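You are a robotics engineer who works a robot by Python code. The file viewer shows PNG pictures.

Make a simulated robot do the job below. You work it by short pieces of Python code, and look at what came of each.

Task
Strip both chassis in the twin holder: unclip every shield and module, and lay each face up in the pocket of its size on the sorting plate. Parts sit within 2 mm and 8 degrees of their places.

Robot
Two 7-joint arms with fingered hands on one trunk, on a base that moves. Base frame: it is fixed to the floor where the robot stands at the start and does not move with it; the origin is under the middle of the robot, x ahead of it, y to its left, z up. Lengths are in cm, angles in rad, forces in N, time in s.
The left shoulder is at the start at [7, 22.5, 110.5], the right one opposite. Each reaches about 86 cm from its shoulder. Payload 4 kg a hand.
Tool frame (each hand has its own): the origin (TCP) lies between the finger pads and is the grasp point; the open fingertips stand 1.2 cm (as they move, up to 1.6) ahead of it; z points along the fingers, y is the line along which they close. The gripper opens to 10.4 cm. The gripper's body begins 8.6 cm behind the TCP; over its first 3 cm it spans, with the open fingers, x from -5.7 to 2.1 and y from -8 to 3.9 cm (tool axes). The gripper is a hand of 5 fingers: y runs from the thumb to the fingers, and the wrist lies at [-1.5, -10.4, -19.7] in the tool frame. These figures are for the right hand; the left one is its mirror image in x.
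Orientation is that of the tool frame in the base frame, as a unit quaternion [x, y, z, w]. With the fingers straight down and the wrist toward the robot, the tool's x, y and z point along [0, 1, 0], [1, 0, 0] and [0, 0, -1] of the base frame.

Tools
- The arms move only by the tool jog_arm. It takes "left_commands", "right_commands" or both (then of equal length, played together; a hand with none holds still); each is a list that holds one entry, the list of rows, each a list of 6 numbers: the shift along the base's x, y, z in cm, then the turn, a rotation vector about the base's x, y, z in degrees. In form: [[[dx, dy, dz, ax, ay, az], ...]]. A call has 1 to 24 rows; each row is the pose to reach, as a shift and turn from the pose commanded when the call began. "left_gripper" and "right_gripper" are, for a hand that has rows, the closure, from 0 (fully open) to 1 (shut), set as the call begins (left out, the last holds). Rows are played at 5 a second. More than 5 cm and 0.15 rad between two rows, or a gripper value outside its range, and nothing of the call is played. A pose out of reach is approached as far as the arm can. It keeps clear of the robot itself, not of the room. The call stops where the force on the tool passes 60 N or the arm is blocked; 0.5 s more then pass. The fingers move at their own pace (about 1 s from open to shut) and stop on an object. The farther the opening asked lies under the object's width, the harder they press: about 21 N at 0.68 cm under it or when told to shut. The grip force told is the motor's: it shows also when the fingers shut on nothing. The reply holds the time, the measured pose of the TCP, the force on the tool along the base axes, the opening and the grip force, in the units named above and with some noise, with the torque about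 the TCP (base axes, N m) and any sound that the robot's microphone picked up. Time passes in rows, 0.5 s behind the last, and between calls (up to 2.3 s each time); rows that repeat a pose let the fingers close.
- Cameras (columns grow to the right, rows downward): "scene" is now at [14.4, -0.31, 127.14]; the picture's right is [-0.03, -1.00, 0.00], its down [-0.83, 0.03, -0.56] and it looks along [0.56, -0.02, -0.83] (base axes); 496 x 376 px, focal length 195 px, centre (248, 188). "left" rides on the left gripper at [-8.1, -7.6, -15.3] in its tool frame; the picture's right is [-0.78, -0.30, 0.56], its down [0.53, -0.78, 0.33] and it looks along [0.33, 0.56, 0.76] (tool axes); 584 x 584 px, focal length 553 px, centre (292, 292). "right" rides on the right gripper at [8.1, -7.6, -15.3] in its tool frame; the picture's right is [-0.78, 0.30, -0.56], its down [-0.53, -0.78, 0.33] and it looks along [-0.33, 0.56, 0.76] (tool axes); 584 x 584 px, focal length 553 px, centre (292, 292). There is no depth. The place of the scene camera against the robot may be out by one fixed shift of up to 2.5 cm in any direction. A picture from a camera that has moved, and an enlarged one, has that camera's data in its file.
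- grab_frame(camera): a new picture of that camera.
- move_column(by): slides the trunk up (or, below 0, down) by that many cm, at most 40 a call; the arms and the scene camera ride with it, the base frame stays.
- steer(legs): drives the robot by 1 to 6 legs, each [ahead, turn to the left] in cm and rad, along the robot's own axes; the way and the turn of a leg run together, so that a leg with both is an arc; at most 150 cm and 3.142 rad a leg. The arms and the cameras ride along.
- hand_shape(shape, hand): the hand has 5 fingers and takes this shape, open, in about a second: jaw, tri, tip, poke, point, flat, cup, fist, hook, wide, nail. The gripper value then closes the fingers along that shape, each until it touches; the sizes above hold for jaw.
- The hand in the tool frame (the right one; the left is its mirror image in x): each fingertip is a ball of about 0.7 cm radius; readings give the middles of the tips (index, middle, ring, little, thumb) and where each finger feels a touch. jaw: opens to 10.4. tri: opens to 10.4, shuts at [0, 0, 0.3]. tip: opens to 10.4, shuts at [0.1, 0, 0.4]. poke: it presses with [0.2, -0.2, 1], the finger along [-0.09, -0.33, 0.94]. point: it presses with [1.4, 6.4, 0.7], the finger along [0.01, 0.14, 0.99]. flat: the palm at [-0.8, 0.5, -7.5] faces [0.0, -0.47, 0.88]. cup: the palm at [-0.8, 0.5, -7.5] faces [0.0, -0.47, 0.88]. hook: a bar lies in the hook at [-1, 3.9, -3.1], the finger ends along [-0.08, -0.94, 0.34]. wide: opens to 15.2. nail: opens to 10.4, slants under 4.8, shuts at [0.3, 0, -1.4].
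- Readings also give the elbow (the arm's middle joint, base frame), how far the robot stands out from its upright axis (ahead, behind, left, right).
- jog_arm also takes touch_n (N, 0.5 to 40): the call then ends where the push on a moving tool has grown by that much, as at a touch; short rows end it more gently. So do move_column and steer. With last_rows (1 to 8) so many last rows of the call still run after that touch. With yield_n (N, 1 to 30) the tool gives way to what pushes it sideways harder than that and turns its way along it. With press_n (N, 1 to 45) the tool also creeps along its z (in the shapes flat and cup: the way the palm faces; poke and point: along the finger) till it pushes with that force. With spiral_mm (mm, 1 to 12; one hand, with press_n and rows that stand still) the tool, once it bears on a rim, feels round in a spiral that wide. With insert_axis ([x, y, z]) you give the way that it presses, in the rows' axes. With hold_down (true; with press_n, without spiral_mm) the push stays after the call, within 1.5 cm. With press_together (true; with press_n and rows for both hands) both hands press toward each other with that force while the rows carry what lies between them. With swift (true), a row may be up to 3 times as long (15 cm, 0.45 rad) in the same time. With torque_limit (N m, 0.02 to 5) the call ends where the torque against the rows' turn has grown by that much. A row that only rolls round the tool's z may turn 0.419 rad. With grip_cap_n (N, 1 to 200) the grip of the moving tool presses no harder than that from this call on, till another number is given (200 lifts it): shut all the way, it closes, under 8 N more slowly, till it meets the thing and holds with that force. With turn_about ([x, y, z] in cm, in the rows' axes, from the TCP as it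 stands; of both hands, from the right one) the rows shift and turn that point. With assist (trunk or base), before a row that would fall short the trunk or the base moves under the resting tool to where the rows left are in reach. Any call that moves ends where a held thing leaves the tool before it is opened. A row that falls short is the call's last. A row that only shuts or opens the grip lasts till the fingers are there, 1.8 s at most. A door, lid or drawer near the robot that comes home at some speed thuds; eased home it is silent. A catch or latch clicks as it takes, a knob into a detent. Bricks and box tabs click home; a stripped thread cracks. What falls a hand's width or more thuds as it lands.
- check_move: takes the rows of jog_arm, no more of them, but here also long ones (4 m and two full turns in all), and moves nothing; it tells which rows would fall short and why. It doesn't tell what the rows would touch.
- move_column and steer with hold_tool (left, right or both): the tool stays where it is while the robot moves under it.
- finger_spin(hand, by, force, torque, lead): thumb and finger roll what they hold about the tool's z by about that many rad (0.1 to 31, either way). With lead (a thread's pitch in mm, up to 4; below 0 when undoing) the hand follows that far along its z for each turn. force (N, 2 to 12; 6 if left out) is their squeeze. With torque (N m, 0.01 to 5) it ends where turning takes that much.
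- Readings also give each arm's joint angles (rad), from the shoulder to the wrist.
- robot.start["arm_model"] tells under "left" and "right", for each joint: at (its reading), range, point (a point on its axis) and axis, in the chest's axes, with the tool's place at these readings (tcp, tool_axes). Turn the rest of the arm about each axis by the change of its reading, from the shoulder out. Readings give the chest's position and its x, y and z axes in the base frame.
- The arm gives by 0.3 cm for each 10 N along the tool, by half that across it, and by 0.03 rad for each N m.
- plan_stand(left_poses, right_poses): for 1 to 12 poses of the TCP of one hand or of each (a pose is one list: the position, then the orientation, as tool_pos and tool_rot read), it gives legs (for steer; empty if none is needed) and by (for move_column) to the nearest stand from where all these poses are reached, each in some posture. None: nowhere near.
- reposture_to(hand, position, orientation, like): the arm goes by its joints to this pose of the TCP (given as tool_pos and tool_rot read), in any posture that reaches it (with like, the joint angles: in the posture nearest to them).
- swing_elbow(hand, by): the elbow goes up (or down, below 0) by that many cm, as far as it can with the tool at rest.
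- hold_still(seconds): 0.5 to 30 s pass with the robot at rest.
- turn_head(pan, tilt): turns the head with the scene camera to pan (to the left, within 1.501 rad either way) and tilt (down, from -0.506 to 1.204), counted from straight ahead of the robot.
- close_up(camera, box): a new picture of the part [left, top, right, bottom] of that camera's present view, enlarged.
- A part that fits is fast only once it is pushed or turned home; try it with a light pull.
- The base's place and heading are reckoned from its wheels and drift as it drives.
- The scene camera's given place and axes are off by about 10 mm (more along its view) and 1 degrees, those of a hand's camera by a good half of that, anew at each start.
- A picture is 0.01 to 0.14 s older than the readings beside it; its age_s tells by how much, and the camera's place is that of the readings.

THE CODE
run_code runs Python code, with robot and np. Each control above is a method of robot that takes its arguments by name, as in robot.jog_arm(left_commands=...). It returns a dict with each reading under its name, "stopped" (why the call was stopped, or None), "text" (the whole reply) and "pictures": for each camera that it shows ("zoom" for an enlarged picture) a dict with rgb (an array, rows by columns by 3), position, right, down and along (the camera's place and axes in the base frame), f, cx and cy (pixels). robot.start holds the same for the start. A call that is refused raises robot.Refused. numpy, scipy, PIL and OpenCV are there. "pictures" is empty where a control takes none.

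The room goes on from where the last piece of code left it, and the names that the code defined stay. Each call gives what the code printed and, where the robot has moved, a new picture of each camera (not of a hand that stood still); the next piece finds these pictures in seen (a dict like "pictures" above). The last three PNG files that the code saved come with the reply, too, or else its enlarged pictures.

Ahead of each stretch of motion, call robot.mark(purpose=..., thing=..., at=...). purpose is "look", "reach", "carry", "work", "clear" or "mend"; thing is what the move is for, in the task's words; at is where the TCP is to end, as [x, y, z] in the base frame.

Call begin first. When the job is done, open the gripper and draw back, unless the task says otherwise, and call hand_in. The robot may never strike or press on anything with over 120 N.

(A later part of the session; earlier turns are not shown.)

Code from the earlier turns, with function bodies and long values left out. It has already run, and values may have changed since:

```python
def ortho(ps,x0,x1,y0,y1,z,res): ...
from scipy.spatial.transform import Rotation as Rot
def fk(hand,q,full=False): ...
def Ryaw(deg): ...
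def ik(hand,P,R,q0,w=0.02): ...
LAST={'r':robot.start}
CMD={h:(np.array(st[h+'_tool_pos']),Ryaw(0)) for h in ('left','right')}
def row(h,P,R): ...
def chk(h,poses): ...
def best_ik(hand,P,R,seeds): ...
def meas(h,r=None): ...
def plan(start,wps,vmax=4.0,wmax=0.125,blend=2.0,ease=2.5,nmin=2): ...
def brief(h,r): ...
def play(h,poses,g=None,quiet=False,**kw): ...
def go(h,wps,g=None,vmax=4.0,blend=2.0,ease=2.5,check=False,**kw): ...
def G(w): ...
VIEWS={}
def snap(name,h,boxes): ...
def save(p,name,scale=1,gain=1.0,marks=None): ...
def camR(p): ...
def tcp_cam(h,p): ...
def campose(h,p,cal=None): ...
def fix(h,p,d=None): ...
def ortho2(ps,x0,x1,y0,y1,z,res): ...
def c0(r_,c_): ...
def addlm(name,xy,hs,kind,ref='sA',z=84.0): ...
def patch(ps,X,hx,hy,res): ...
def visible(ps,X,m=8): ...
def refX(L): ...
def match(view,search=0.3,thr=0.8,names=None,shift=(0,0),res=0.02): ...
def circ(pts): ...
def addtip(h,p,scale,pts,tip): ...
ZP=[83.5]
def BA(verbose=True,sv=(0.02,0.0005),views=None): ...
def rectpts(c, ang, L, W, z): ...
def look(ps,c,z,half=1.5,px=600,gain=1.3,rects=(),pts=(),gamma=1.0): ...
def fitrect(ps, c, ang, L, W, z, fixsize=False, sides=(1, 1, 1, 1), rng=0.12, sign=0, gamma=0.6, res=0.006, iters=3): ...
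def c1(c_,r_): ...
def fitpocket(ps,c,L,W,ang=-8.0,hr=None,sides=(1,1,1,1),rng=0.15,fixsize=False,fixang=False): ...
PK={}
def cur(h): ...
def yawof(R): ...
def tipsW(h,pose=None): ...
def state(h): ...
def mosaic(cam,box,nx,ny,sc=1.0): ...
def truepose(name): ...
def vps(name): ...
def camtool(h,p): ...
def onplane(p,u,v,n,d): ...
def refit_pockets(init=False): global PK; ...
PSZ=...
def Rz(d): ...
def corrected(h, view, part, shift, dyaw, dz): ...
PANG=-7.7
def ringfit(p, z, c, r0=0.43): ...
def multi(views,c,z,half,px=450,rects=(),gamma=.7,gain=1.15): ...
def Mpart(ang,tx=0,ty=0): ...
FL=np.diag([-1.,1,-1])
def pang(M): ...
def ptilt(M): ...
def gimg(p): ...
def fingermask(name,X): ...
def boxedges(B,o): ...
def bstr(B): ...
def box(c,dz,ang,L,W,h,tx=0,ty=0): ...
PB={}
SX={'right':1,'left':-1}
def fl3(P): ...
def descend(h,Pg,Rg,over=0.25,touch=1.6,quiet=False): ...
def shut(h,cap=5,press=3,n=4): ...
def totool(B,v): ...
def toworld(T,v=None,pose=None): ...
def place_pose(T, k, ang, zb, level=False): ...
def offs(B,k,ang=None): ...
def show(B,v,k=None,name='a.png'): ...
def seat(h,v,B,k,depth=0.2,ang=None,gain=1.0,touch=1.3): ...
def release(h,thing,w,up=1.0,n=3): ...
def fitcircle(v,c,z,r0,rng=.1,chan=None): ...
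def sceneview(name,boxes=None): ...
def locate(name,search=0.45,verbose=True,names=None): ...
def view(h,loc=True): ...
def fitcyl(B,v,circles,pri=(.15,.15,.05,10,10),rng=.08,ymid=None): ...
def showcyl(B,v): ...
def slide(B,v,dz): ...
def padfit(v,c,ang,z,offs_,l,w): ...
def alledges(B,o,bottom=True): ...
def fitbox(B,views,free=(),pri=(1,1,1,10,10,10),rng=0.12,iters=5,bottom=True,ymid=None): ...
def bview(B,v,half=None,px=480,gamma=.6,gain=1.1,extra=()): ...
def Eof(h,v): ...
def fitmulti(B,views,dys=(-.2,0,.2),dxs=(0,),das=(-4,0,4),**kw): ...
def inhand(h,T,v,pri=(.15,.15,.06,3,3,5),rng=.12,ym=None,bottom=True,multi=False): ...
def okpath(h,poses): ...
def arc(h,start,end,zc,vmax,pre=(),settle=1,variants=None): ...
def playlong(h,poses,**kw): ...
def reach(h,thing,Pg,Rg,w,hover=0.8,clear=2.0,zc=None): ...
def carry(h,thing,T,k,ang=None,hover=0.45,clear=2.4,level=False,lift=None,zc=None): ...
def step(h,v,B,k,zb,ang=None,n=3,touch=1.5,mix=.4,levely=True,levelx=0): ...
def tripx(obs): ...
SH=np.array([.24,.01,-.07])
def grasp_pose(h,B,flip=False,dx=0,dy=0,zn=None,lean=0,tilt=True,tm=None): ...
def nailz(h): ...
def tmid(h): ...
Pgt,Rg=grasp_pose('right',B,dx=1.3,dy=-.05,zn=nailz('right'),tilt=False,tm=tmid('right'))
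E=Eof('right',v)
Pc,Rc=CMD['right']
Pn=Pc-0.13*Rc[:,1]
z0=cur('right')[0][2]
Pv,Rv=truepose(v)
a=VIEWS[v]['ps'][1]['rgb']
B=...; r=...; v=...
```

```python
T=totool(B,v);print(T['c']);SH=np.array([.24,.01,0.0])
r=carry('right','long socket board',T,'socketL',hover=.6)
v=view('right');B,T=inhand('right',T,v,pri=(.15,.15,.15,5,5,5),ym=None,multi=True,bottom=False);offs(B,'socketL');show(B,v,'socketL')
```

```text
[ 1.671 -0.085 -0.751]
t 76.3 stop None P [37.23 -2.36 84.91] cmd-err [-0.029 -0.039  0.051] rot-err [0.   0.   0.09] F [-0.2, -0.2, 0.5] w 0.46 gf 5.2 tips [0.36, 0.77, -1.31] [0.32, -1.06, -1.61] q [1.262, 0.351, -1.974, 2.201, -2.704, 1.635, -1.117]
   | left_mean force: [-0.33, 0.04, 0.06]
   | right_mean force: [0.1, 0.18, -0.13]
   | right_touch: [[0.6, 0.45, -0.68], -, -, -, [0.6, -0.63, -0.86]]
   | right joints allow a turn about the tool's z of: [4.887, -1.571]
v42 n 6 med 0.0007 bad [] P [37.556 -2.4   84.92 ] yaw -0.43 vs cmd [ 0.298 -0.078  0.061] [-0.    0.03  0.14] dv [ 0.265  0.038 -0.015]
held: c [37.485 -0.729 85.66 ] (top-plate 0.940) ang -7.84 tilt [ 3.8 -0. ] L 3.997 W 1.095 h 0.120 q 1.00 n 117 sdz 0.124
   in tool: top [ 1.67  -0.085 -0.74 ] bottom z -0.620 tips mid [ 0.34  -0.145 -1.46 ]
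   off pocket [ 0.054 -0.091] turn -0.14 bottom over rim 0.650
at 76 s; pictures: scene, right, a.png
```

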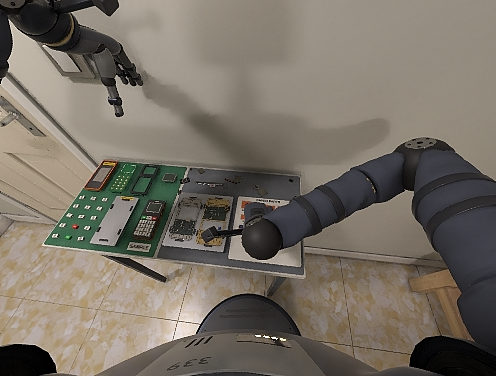

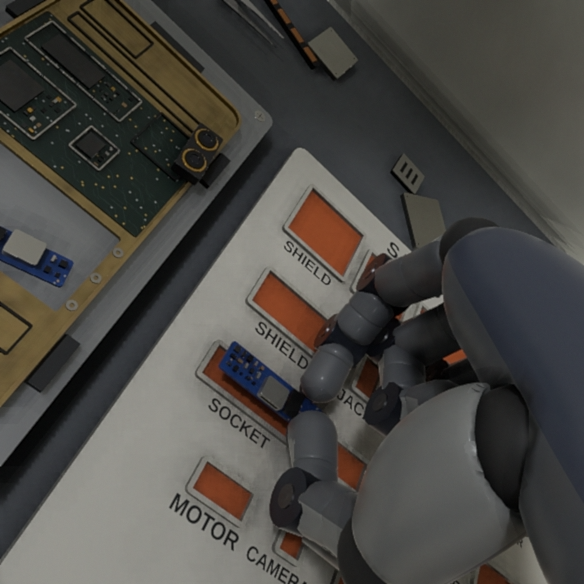

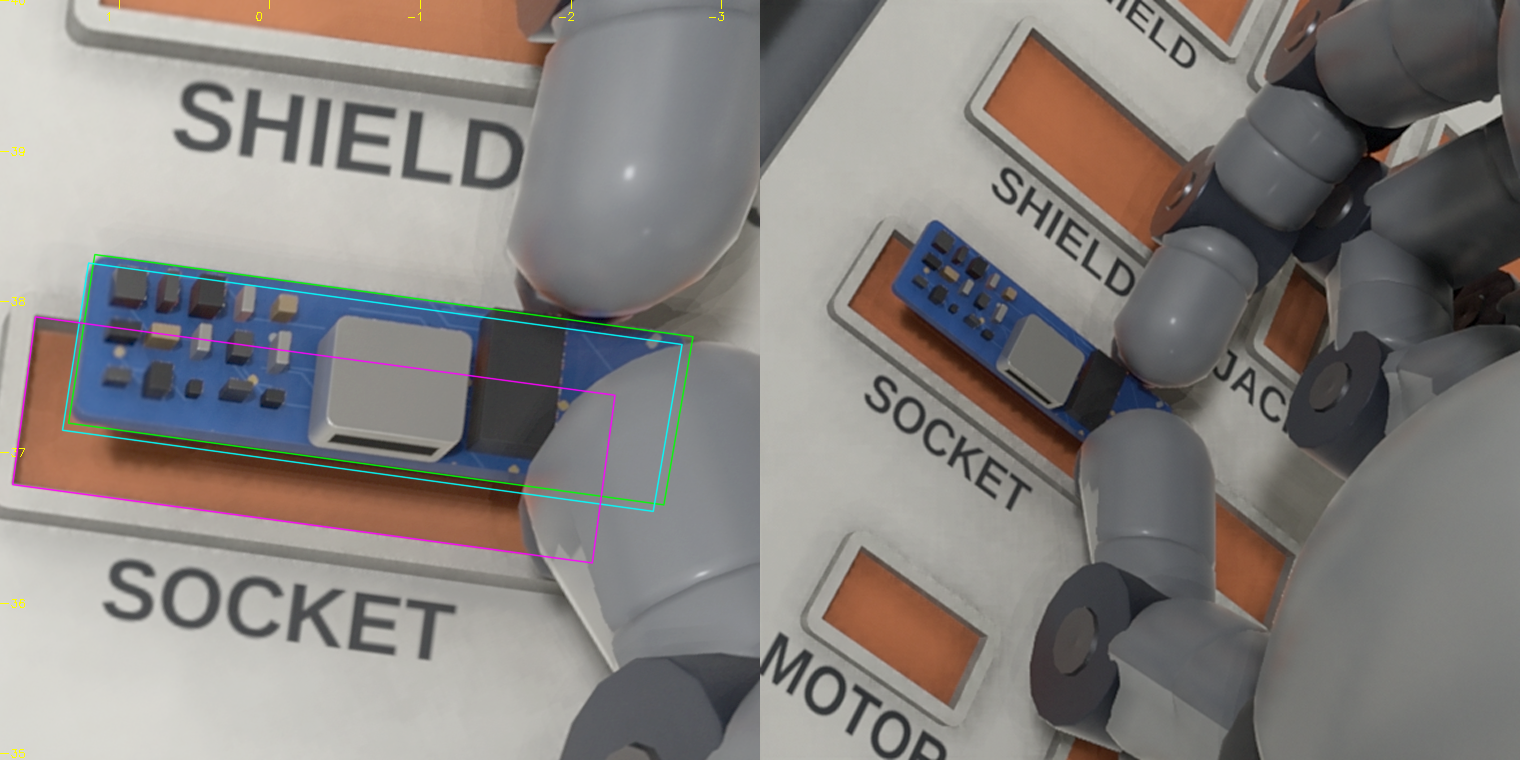

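```python
r=step('right',v,B,'socketL',0.1)
v=view('right');B,T=inhand('right',T,v,pri=(.1,.1,.02,1,2,3),rng=.08,bottom=False);offs(B,'socketL');show(B,v,'socketL')
```

```text
off pocket [ 0.054 -0.091] turn -0.14 bottom over rim 0.650
t 77.1 stop None P [37.09 -2.24 84.28] cmd-err [-0.143  0.025 -0.028] rot-err [ 0.05  0.12 -0.05] F [-0.2, 0.2, -0.2] w 0.46 gf 4.8 tips [0.36, 0.77, -1.31] [0.32, -1.06, -1.61] q [1.253, 0.347, -1.983, 2.19, -2.714, 1.628, -1.114]
   | right_touch: [[0.54, 0.31, -0.72], -, -, -, [0.61, -0.61, -0.96]]
   | right joints allow a turn about the tool's z of: [5.411, -1.571]
v43 n 6 med 0.0007 bad [] P [37.49  -2.311 84.345] yaw -0.37 vs cmd [ 0.257 -0.047  0.037] [-0.14  0.07  0.06] dv [ 0.248 -0.164  0.053]
held: c [37.419 -0.621 85.082] (top-plate 0.362) ang -7.30 tilt [3.9 0.8] L 3.997 W 1.095 h 0.120 q 1.00 n 117 sdz 0.020
   in tool: top [ 1.688 -0.082 -0.74 ] bottom z -0.620 tips mid [ 0.34  -0.145 -1.46 ]
   off pocket [-0.011  0.018] turn 0.40 bottom over rim 0.073
at 77 s; pictures: scene, right, a.png
```

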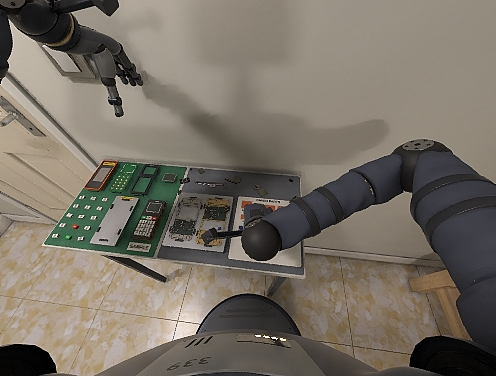

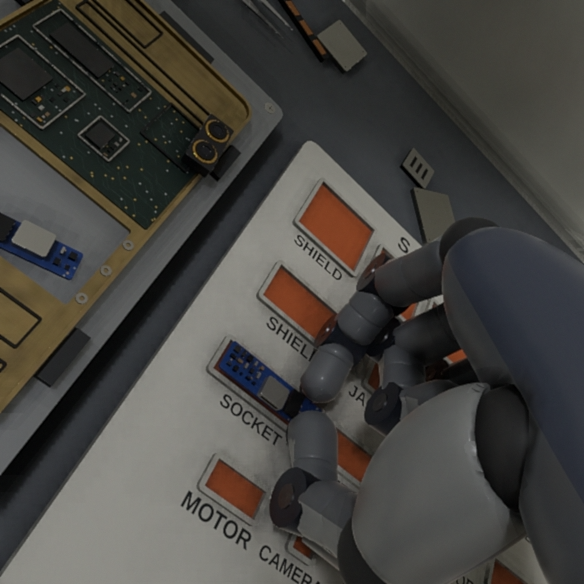

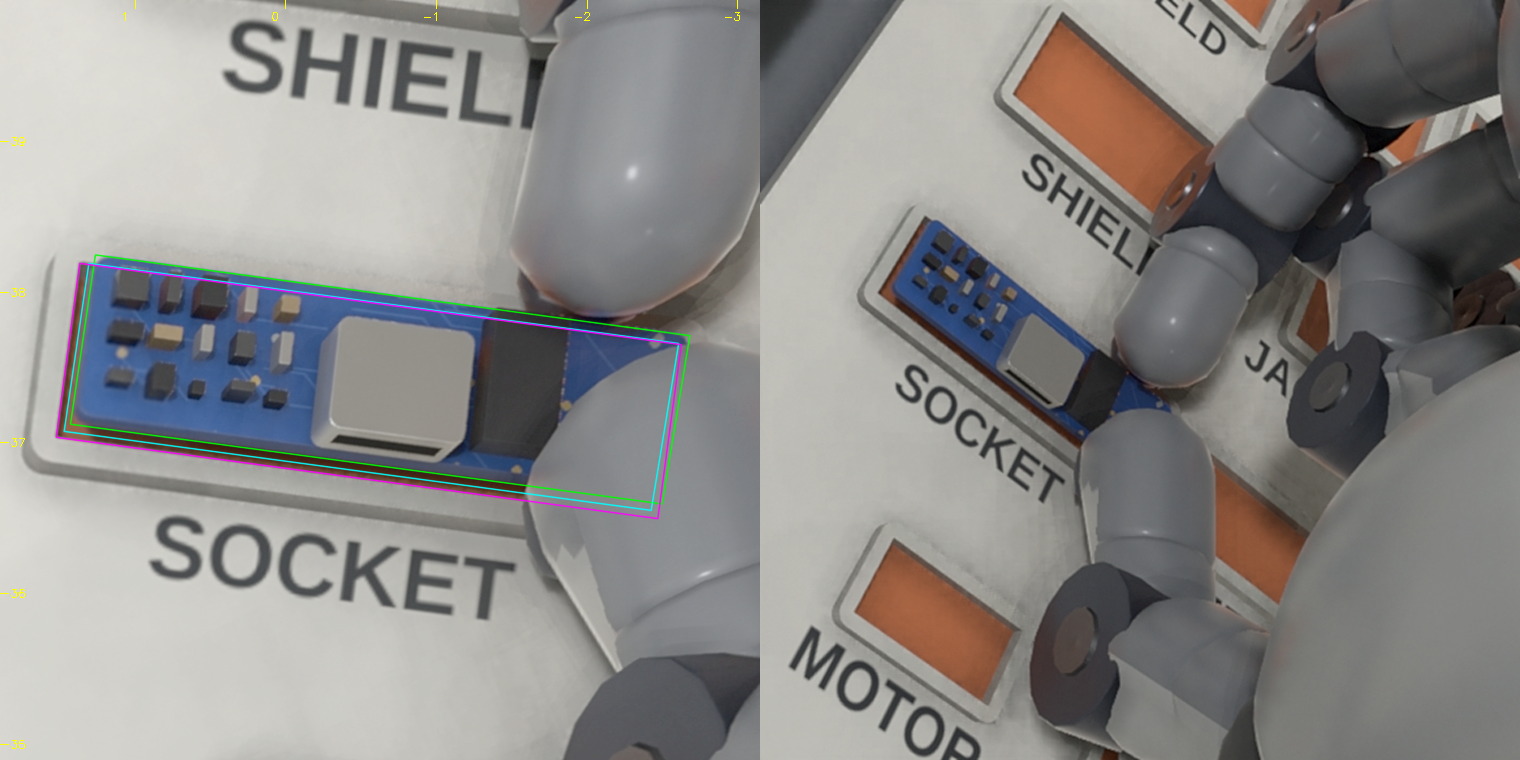

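```python
def finish(h,v,B,T,k,thing,w,depth=0.03,ang=None,tol=.04,bottom=True,up=1.0):
    r=seat(h,v,B,k,depth,ang=ang,gain=.7,touch=1.8)
    v=view(h);B,T=inhand(h,T,v,pri=(.1,.1,.02,1,2,3),rng=.07,bottom=bottom);d,da,cb=offs(B,k,ang)
    e=Mpart(PANG)[:2,:2].T@d;a_=np.radians(abs(da));big=max(B['L'],B['W'])
    ok=np.abs(e).max()+a_*big/2*.5<tol+.012 and B['q']>.75
    show(B,v,k,'a.png')
    if ok:
        release(h,thing,w,up=up);v=view(h)
        Bc=dict(B);Bc['c']=np.r_[PK[k][0],ZP[0]+B['h']];Bc['M']=Mpart(PANG if ang is None else ang)
        Bc=fitbox(Bc,[v],pri=(.1,.1,.05,3,3,3),bottom=False,rng=.07);print('lies:',bstr(Bc));show(Bc,v,k,'b.png')
    else: print('NOT released')
    return v,B,T
v,B,T=finish('right',v,B,T,'socketL','long socket board',1.2,bottom=False)
```

```text
off pocket [-0.011  0.018] turn 0.40 bottom over rim 0.073
t 77.9 stop None P [37.16 -2.3  84.19] cmd-err [-0.069 -0.022 -0.015] rot-err [-0.04  0.04 -0.14] F [-0.2, -0.4, 0.6] w 0.47 gf 5.4 tips [0.39, 0.77, -1.48] [0.32, -1.06, -1.61] q [1.25, 0.346, -1.981, 2.187, -2.714, 1.634, -1.108]
   | right_touch: [[0.65, 0.44, -0.66], -, -, -, [0.58, -0.61, -0.85]]
   | right joints allow a turn about the tool's z of: [5.411, -1.571]
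v44 n 6 med 0.0005 bad [] P [37.518 -2.327 84.265] yaw -0.91 vs cmd [ 0.29  -0.049  0.059] [-0.1   0.09 -0.08] dv [ 0.259 -0.031  0.082]
held: c [37.464 -0.629 85.004] (top-plate 0.284) ang -7.52 tilt [4.  1.6] L 3.997 W 1.095 h 0.120 q 1.00 n 129 sdz 0.020
   in tool: top [ 1.696 -0.082 -0.741] bottom z -0.621 tips mid [ 0.355 -0.145 -1.545]
   off pocket [0.034 0.012] turn 0.18 bottom over rim -0.006
t 80.0 stop None P [37.24 -2.21 85.16] cmd-err [ 0.011  0.068 -0.045] rot-err [-0.04  0.04 -0.14] F [0.1, 0.9, -0.4] w 1.23 gf 0.1 tips [0.3, 1.32, -1.44] [0.23, -1.39, -1.5] q [1.265, 0.347, -1.965, 2.204, -2.691, 1.646, -1.114]
   | right joints allow a turn about the tool's z of: [4.887, -1.571]
v45 n 6 med 0.0006 bad [] P [37.568 -2.331 85.199] yaw -0.92 vs cmd [ 0.34  -0.053 -0.006] [-0.15  0.1  -0.08] dv [ 0.243 -0.109 -0.01 ]
lies: c [37.437 -0.633 84.842] (top-plate 0.122) ang -7.57 tilt [1.5 0.9] L 3.997 W 1.095 h 0.120 q 0.99 n 145 sdz 0.048
at 80 s; pictures: scene, right, a.png, b.png
```

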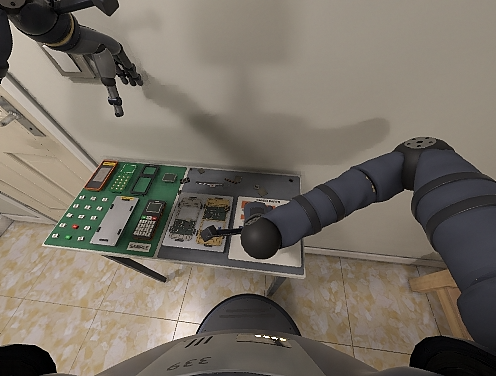

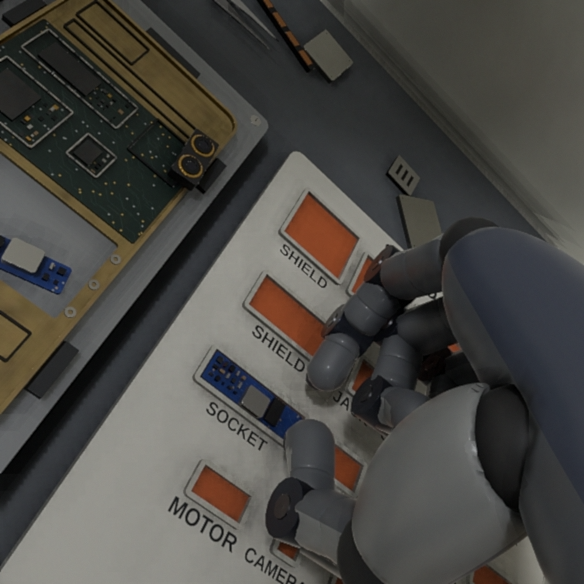

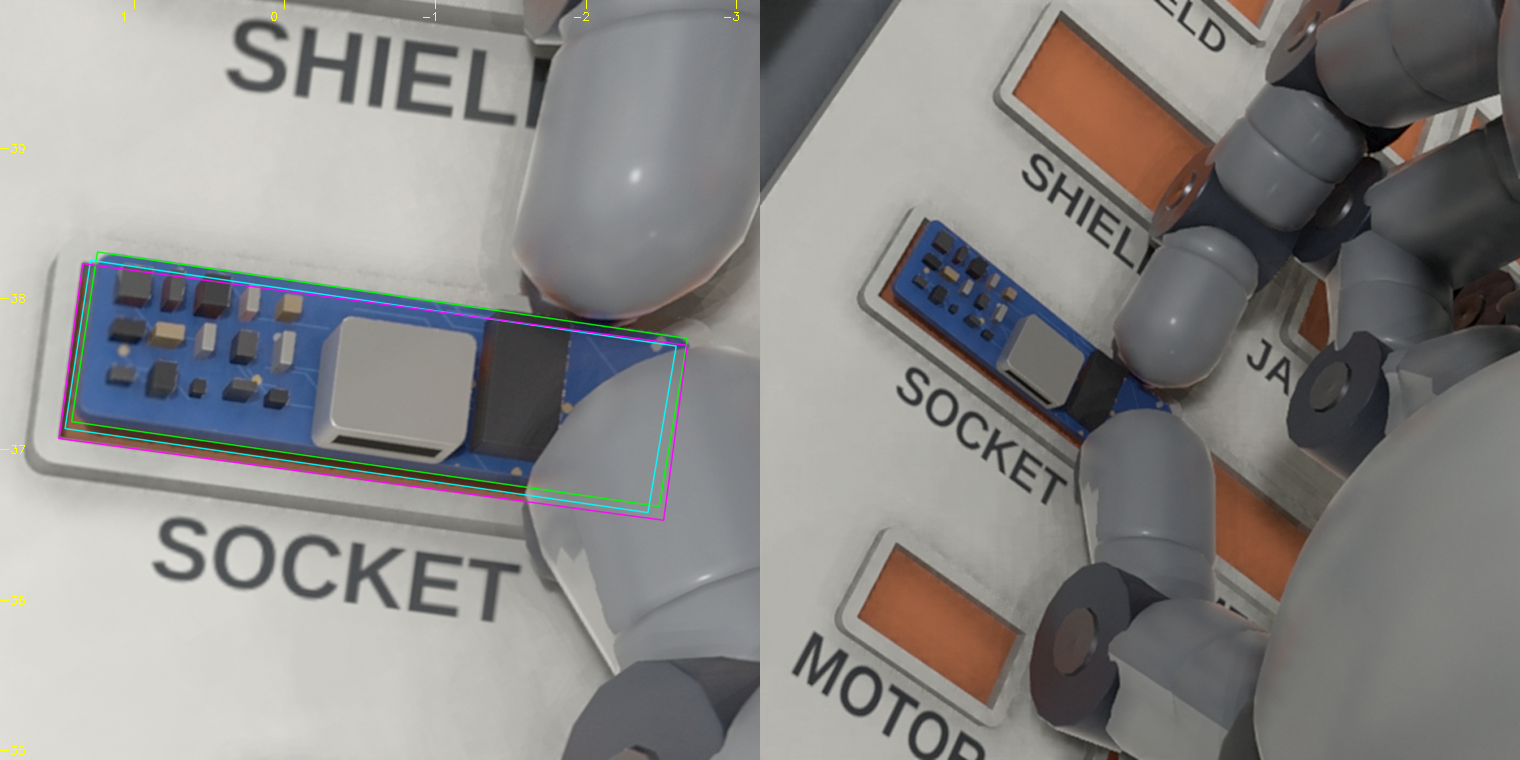

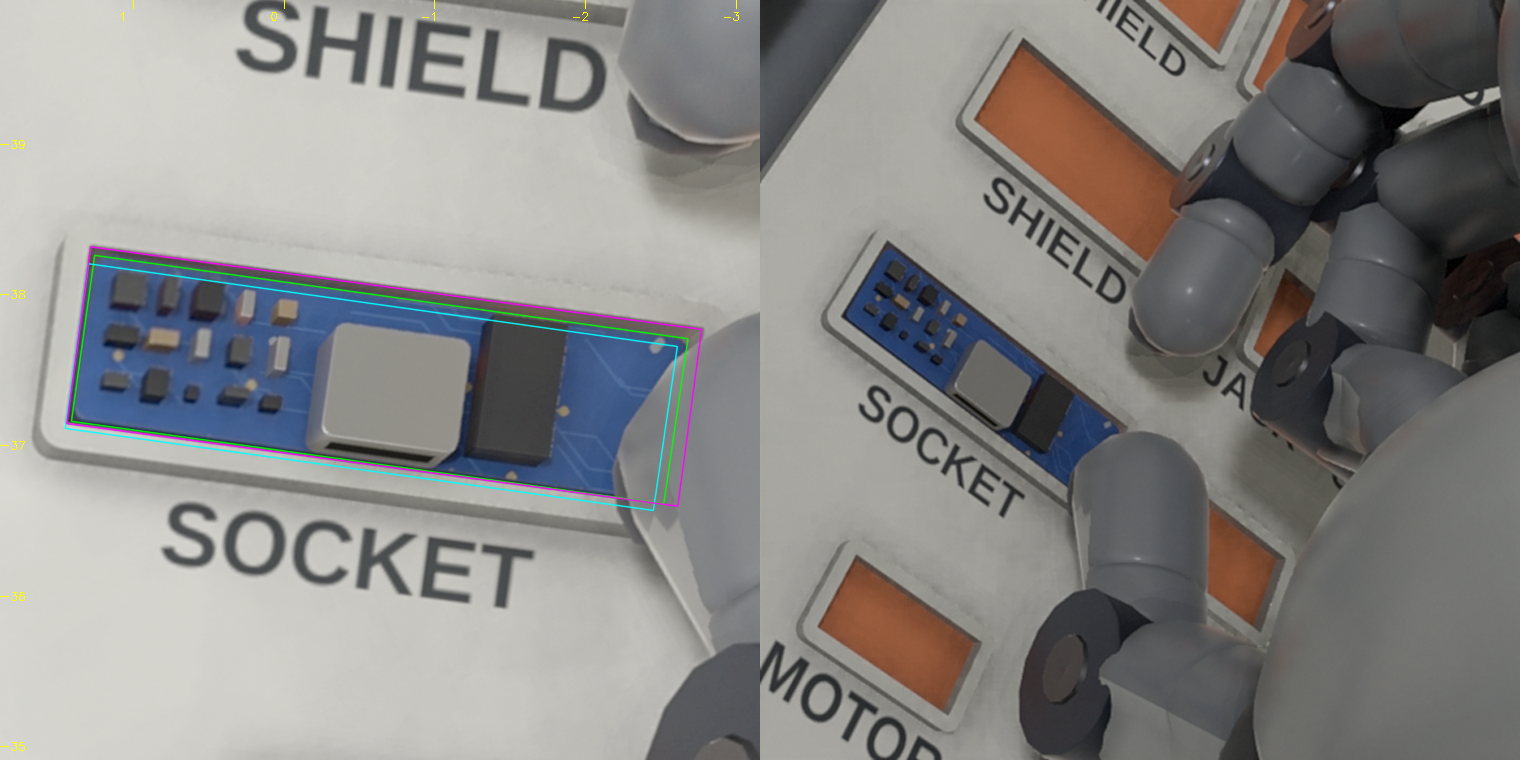

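```python
def swap(B,sgn=-1):
    C=dict(B);C['M']=B['M']@Rz(90*sgn);C['L'],C['W']=B['W'],B['L']
    if 'feat' in B:C['feat']=[(sgn*f[1],-sgn*f[0],f[3],f[2],f[4]) for f in B['feat']]
    return C
E_=fitbox(PB['ear'],['v33','v36'],pri=(.3,.3,.01,.5,.5,5));print(bstr(E_))
E_=swap(PB['ear']);E_['h']=.29;E_['c']=np.r_[E_['c'][:2],ZP[0]+.29];E_['M']=Mpart(pang(E_['M']));print(bstr(E_))
SH=np.array([.3,-.04,0.0])
Pg,Rg=grasp_pose('right',E_,dx=-.12,zn=-.70)
print(okpath('right',plan((Pg,Rg),[(Pg+[0,0,2],Rg),([33,-6.5,86],Ryaw(-98)),([33,-6.5,84.2],Ryaw(-98))]))[1])
r=reach('right','earpiece',Pg-SH,Rg,1.7,hover=.75,clear=1.7)
v=view('right');B=fitbox(E_,[v],pri=(.3,.3,.01,.5,.5,3));print(bstr(B));show(B,v)
```

```text
c [39.779 -6.314 85.017] (top-plate 0.297) ang 71.48 tilt [0.1 0.1] L 1.500 W 0.600 h 0.279 q 0.77 n 200 sdz 0.010
c [39.783 -6.326 85.01 ] (top-plate 0.290) ang -18.43 tilt [ 0. -0.] L 0.600 W 1.500 h 0.290 q 0.92 n 367 sdz 0.007
every row is in reach
t 81.4 stop None P [39.4  -6.37 84.77] cmd-err [-0.07   0.081 -0.   ] rot-err [-0.16  0.03  0.19] F [-0.2, 0.6, -0.4] w 1.72 gf 0.0 tips [0.3, 1.64, -1.37] [0.18, -1.57, -1.47] q [1.328, 0.37, -2.007, 2.162, -2.566, 1.705, -0.869]
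   | right joints allow a turn about the tool's z of: [4.712, -1.745]
v46 n 14 med 0.0007 bad [] P [39.714 -6.413 84.795] yaw -18.22 vs cmd [0.244 0.038 0.025] [-0.23  0.01  0.21] dv [ 0.249 -0.099  0.013]
c [39.789 -6.336 85.01 ] (top-plate 0.290) ang -18.27 tilt [0.  0.4] L 0.600 W 1.500 h 0.290 q 0.97 n 79 sdz 0.010
at 81 s; pictures: scene, right, a.png
```

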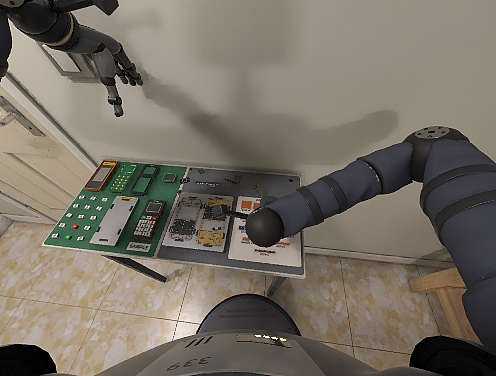

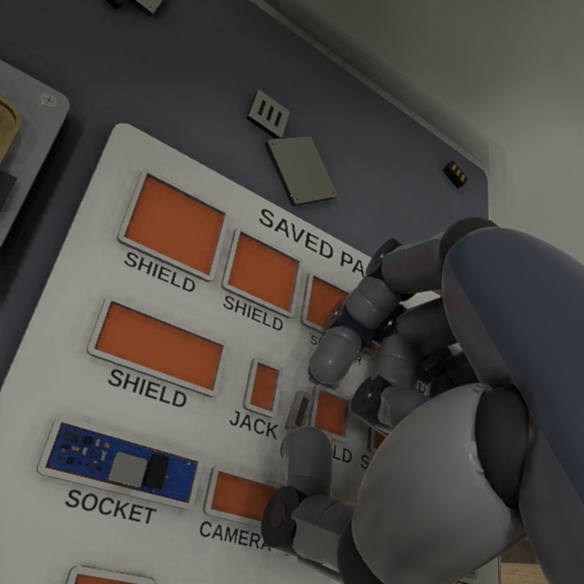

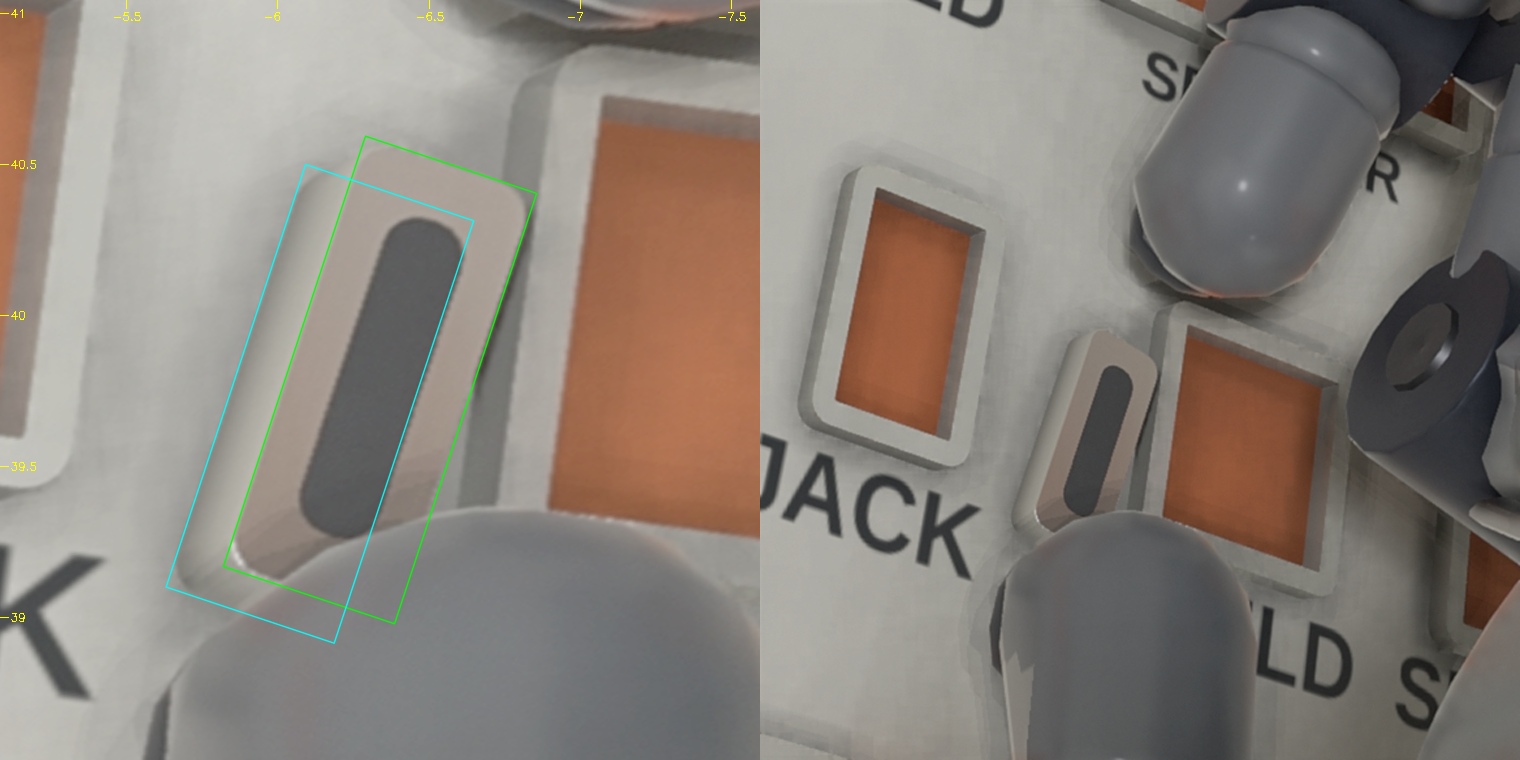

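```python
def pick(h,v,B,dx=0,dy=0,zs=None,tol=.1,up=.04,press=0,tilt=False,lean=0,flip=False,bottom=True,over=.1,cap=5,touch=2.0,shift=None):
    E=Eof(h,v);zn=nailz(h)
    Pgt,Rg=grasp_pose(h,B,dx=dx,dy=dy,zn=zn,tilt=tilt,tm=tmid(h),lean=lean,flip=flip)
    if zs is not None:Pgt[2]+=zs
    Ee=.5*(E+SH) if shift is None else shift
    r=descend(h,Pgt-Ee,Rg,over=over,touch=touch)
    v=view(h);Pv,Rv=truepose(v);print('vs goal',Pv-Pgt);a=VIEWS[v]['ps'][1]['rgb']
    if Pv[2]-Pgt[2]<tol:
        if press: shut(h,cap=cap,press=press)
        else:
            Pc=CMD[h][0]+[0,0,up if r['stopped'] else 0];play(h,[(Pc,Rg)]*4,g=1.0,grip_cap_n=cap)
        v=view(h);B=fitmulti(B,[v],pri=(.3,.3,.03,3,3,5),bottom=bottom,dys=(-.15,0,.15));print(bstr(B))
    else: print('NOT shut')
    save(np.hstack([a,VIEWS[v]['ps'][1]['rgb'],bview(B,v,px=584)]),'a.png',gain=1.2)
    return v,B,totool(B,v)
v,B,T=pick('right',v,B,dx=-.2)
```

```text
t 83.0 stop stopped in row 5 (right hand): the force on the tool changed by as much as was asked; the commanded pose now lies on the row's line, as far along as the tool got P [39.44 -6.25 83.98] cmd-err [-0.032  0.11   0.12 ] rot-err [-0.19 -0.13  0.04] F [-0.2, -0.3, 2.2] w 1.7 gf 0.1 tips [0.28, 1.44, -1.43] [0.18, -1.57, -1.47] q [1.318, 0.367, -2.018, 2.147, -2.581, 1.695, -0.866]
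   | right_touch: [[0.64, 1.17, -0.7], -, -, -, -]
   | right joints allow a turn about the tool's z of: [4.712, -1.745]
   | stopped in row 5 (right hand): the force on the tool changed by as much as was asked; the commanded pose now lies on the row's line, as far along as the tool got
v47 n 13 med 0.0008 bad [] P [39.786 -6.341 84.056] yaw -18.25 vs cmd [0.314 0.019 0.1  ] [-0.24 -0.    0.01] dv [ 0.255 -0.033  0.103]
vs goal [0.042 0.02  0.005]
t 84.7 stop None P [39.46 -6.27 84.03] cmd-err [-0.012  0.09   0.034] rot-err [-0.16  0.03  0.04] F [-0.1, 0.8, 1.8] w 0.97 gf 4.8 tips [0.3, 1.19, -1.26] [0.32, -1.41, -1.57] q [1.318, 0.367, -2.016, 2.147, -2.58, 1.693, -0.867]
   | left_mean force: [-0.09, -0.12, 0.04]
   | right_mean force: [0.4, 0.47, 1.97]
   | right_touch: [[-0.01, 0.72, -0.79], -, -, -, [0.01, -0.82, -0.75]]
   | right joints allow a turn about the tool's z of: [4.712, -1.745]
v48 n 12 med 0.0006 bad [] P [39.804 -6.363 84.115] yaw -18.25 vs cmd [ 0.332 -0.003  0.119] [-0.22  0.04  0.02] dv [ 0.264 -0.031 -0.011]
c [39.795 -6.323 85.01 ] (top-plate 0.290) ang -16.33 tilt [-1.4  1.3] L 0.600 W 1.500 h 0.290 q 0.94 n 50 sdz 0.029
at 85 s; pictures: scene, right, a.png
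```

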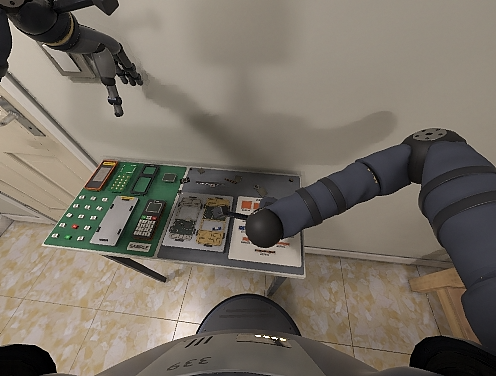

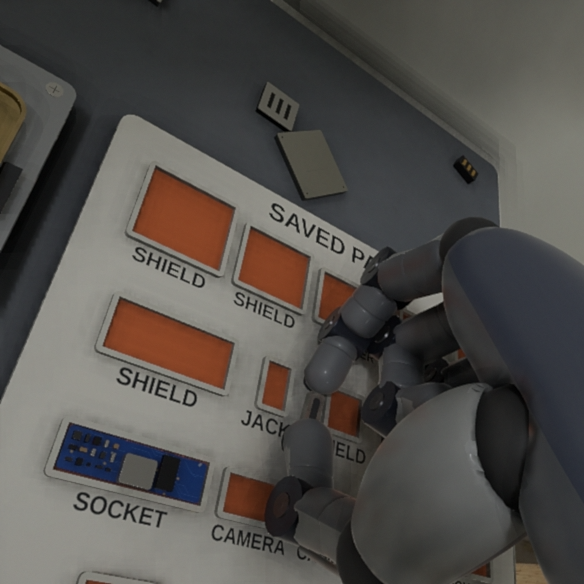

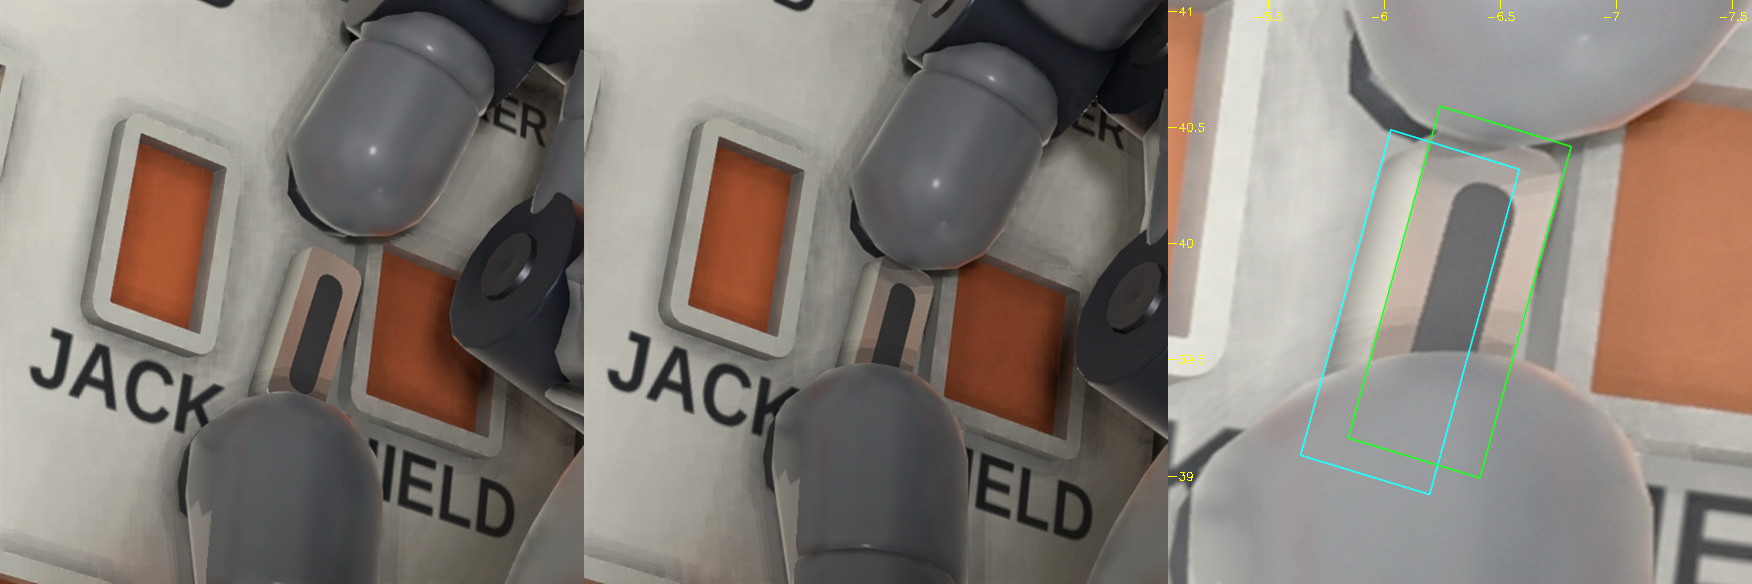

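```python
B46=fitbox(E_,['v46'],pri=(.3,.3,.01,.5,.5,3))
F=dict(B46);F.update(nobox=True,feat=[(0,0,.27,1.08,0.005)],featvec=[-.6,-.6,-.6])
f=fitbox(F,['v46','v24','v19'],pri=(.3,.3,.005,.1,.1,.1),rng=.05);print(bstr(f),B46['M'].T@(f['c']-B46['c']))
g=fitrect(vps('v24'),B46['c'],pang(B46['M']),.27,1.08,ZP[0]+.295,rng=.05);print(g)
B['feat']=[(0,0,g[2],g[3],0.005)];B['featvec']=[-.6,-.6,-.6]
B=fitbox(B,[v],pri=(.2,.2,.02,3,3,5));print(bstr(B));T=totool(B,v);print(T['c'])
r=carry('right','earpiece',T,'ear',ang=PANG-90,hover=.5)
v=view('right');B,T=inhand('right',T,v,pri=(.15,.15,.04,5,5,5),ym=.08,multi=True);offs(B,'ear',PANG-90);show(B,v,'ear')
```

```text
c [39.79  -6.331 85.013] (top-plate 0.293) ang -18.28 tilt [0.  0.4] L 0.600 W 1.500 h 0.290 q 1.00 n 137 sdz 0.004 [-0.005 -0.001  0.003]
(array([39.788, -6.331]), np.float64(-18.381075170649606), np.float64(0.2778517687117244), np.float64(1.0990192001289425), 1.0)
c [39.728 -6.304 85.011] (top-plate 0.291) ang -16.25 tilt [-1.5  1.3] L 0.600 W 1.500 h 0.290 q 0.95 n 76 sdz 0.020
[ 0.029 -0.09  -0.896]
t 88.7 stop None P [32.91 -6.38 84.89] cmd-err [-0.032  0.116  0.106] rot-err [-0.1   0.12  0.19] F [-0.5, -0.2, 1.1] w 0.99 gf 5.3 tips [0.3, 1.19, -1.26] [0.32, -1.41, -1.57] q [1.422, 0.094, -2.004, 1.869, -1.583, 1.784, 0.436]
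   | left_mean force: [0.32, 0.5, 0.36]
   | right_mean force: [0.06, 0.45, -0.06]
   | right_touch: [[-0.12, 0.71, -0.81], -, -, -, [-0.15, -0.8, -0.76]]
   | right joints allow a turn about the tool's z of: [2.967, -2.094]
v49 n 22 med 0.0011 bad [] P [33.169 -6.491 84.929] yaw -99.50 vs cmd [0.227 0.004 0.146] [-0.11  0.26  0.21] dv [ 0.153 -0.15  -0.115]
held: c [33.228 -6.405 85.809] (top-plate 1.089) ang -99.33 tilt [-3.9 -1.1] L 0.600 W 1.500 h 0.290 q 1.00 n 76 sdz 0.037
   in tool: top [ 0.04  -0.092 -0.88 ] bottom z -0.591 tips mid [ 0.31  -0.11  -1.415]
   off pocket [-0.069  0.06 ] turn -1.63 bottom over rim 0.630
at 89 s; pictures: scene, right, a.png
```

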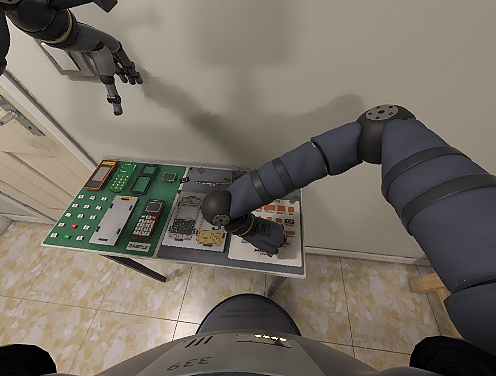

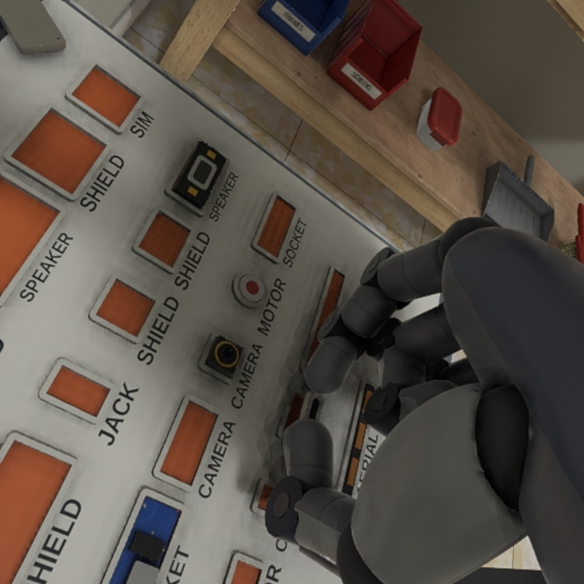

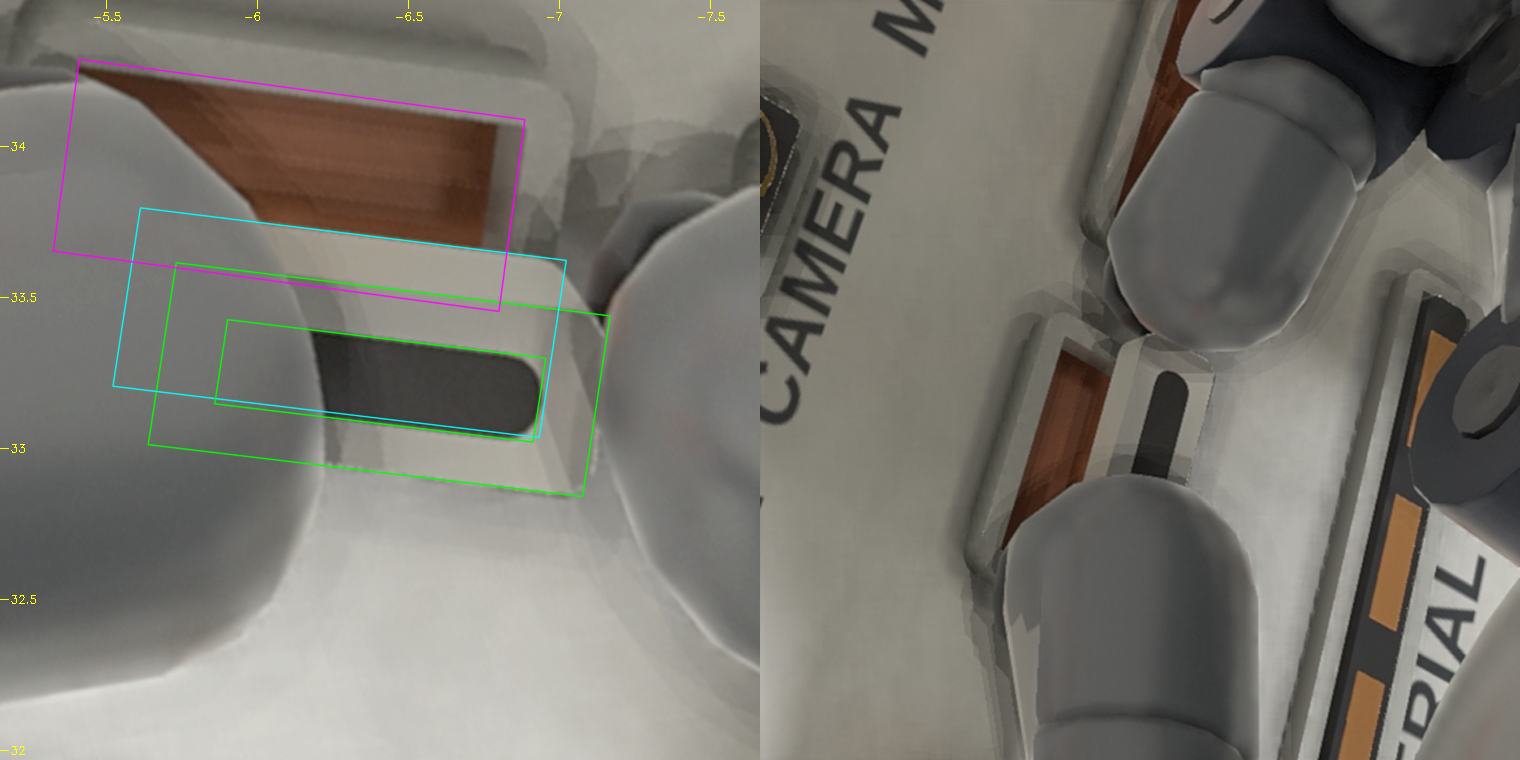

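```python
def refine_pockets(keys,views):
    for k in keys:
        L,W=PSZ[k];res_=[]
        for vv in views:
            ps_=vps(vv);cs=rectpts(PK[k][0],PANG,L+.5,W+.5,ZP[0])
            if not all(visible([p for p in ps_ if p['f']>900],X) for X in cs):continue
            try:f=fitpocket(ps_,PK[k][0],L+.08,W+.08,ang=PANG,rng=.1)
            except Exception:continue
            if f[4]>.93 and abs(f[2]-L-.08)<.05 and abs(f[3]-W-.08)<.05:res_.append(np.r_[f[0],f[1:4]])
        if res_:
            a=np.array(res_);m=np.median(a,0);print('%-9s'%k,len(a),'shift',m[:2]-PK[k][0],'sd',a[:,:2].std(0),m[2:]);PK[k]=(m[:2],)+PK[k][1:]
        else:print(k,'none')
hv=['v3','v7','v9','v12','v13','v16','v19','v22','v23','v26','v29','v33','v36','v42','v45','v46','v49']
refine_pockets([k for k in PK if k not in('camL','speakerS','motR','aerialL','socketL')],hv)
r=step('right',v,B,'ear',0.1,ang=PANG-90)
v=view('right');B,T=inhand('right',T,v,pri=(.1,.1,.02,2,2,3),rng=.08);offs(B,'ear',PANG-90);show(B,v,'ear')
```

```text
shieldA   1 shift [ 0.003 -0.007] sd [0. 0.] [-7.71   3.081  2.68 ]
shieldB   5 shift [0.001 0.002] sd [0.004 0.002] [-7.717  2.683  2.278]
speakerL  5 shift [-0.003  0.007] sd [0.003 0.003] [-7.701  3.373  1.976]
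shieldC   3 shift [-0.004 -0.004] sd [0.003 0.001] [-7.719  2.365  1.973]
sim       4 shift [-0.007  0.008] sd [0.004 0.002] [-7.835  1.784  1.776]
shieldD   10 shift [ 0.005 -0.004] sd [0.003 0.004] [-7.724  3.881  1.577]
jack      9 shift [0.004 0.003] sd [0.005 0.029] [-7.745  0.877  1.477]
shieldE   7 shift [0.003 0.007] sd [0.007 0.004] [-7.756  1.372  1.383]
shieldF   5 shift [-0.001  0.005] sd [0.009 0.003] [-7.711  1.676  1.282]
dual      8 shift [-0.002 -0.002] sd [0.006 0.007] [-7.769  2.276  1.082]
socketS   5 shift [-0.004 -0.004] sd [0.007 0.009] [-7.753  2.674  0.98 ]
motor     4 shift [-0.005 -0.001] sd [0.001 0.   ] [-7.713  1.876  0.887]
camS      2 shift [0.029 0.028] sd [0.048 0.007] [-8.156  0.896  0.856]
ear       7 shift [-0.007  0.001] sd [0.003 0.009] [-7.719  1.576  0.689]
aerialS   2 shift [-0.002  0.001] sd [0.003 0.001] [-7.66   4.681  0.578]
   off pocket [-0.062  0.059] turn -1.63 bottom over rim 0.630
t 89.5 stop None P [32.9  -6.44 84.36] cmd-err [-0.089  0.101  0.107] rot-err [-0.02  0.09  0.24] F [-1.0, -0.2, -0.2] w 0.99 gf 5.0 tips [0.3, 1.19, -1.26] [0.32, -1.41, -1.57] q [1.419, 0.086, -2.023, 1.876, -1.614, 1.778, 0.435]
   | right_touch: [[-0.11, 0.73, -0.78], -, -, -, [-0.17, -0.81, -0.82]]
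   | right joints allow a turn about the tool's z of: [2.967, -1.92]
v50 n 21 med 0.0010 bad [] P [33.239 -6.54  84.4  ] yaw -97.85 vs cmd [0.25  0.    0.146] [-0.02  0.32  0.31] dv [ 0.232 -0.117  0.14 ]
held: c [33.28  -6.449 85.281] (top-plate 0.561) ang -97.62 tilt [-3.9 -0.4] L 0.600 W 1.500 h 0.290 q 1.00 n 76 sdz 0.020
   in tool: top [ 0.041 -0.095 -0.881] bottom z -0.592 tips mid [ 0.31  -0.11  -1.415]
   off pocket [-0.007  0.015] turn 0.08 bottom over rim 0.101
at 90 s; pictures: scene, right, a.png
```

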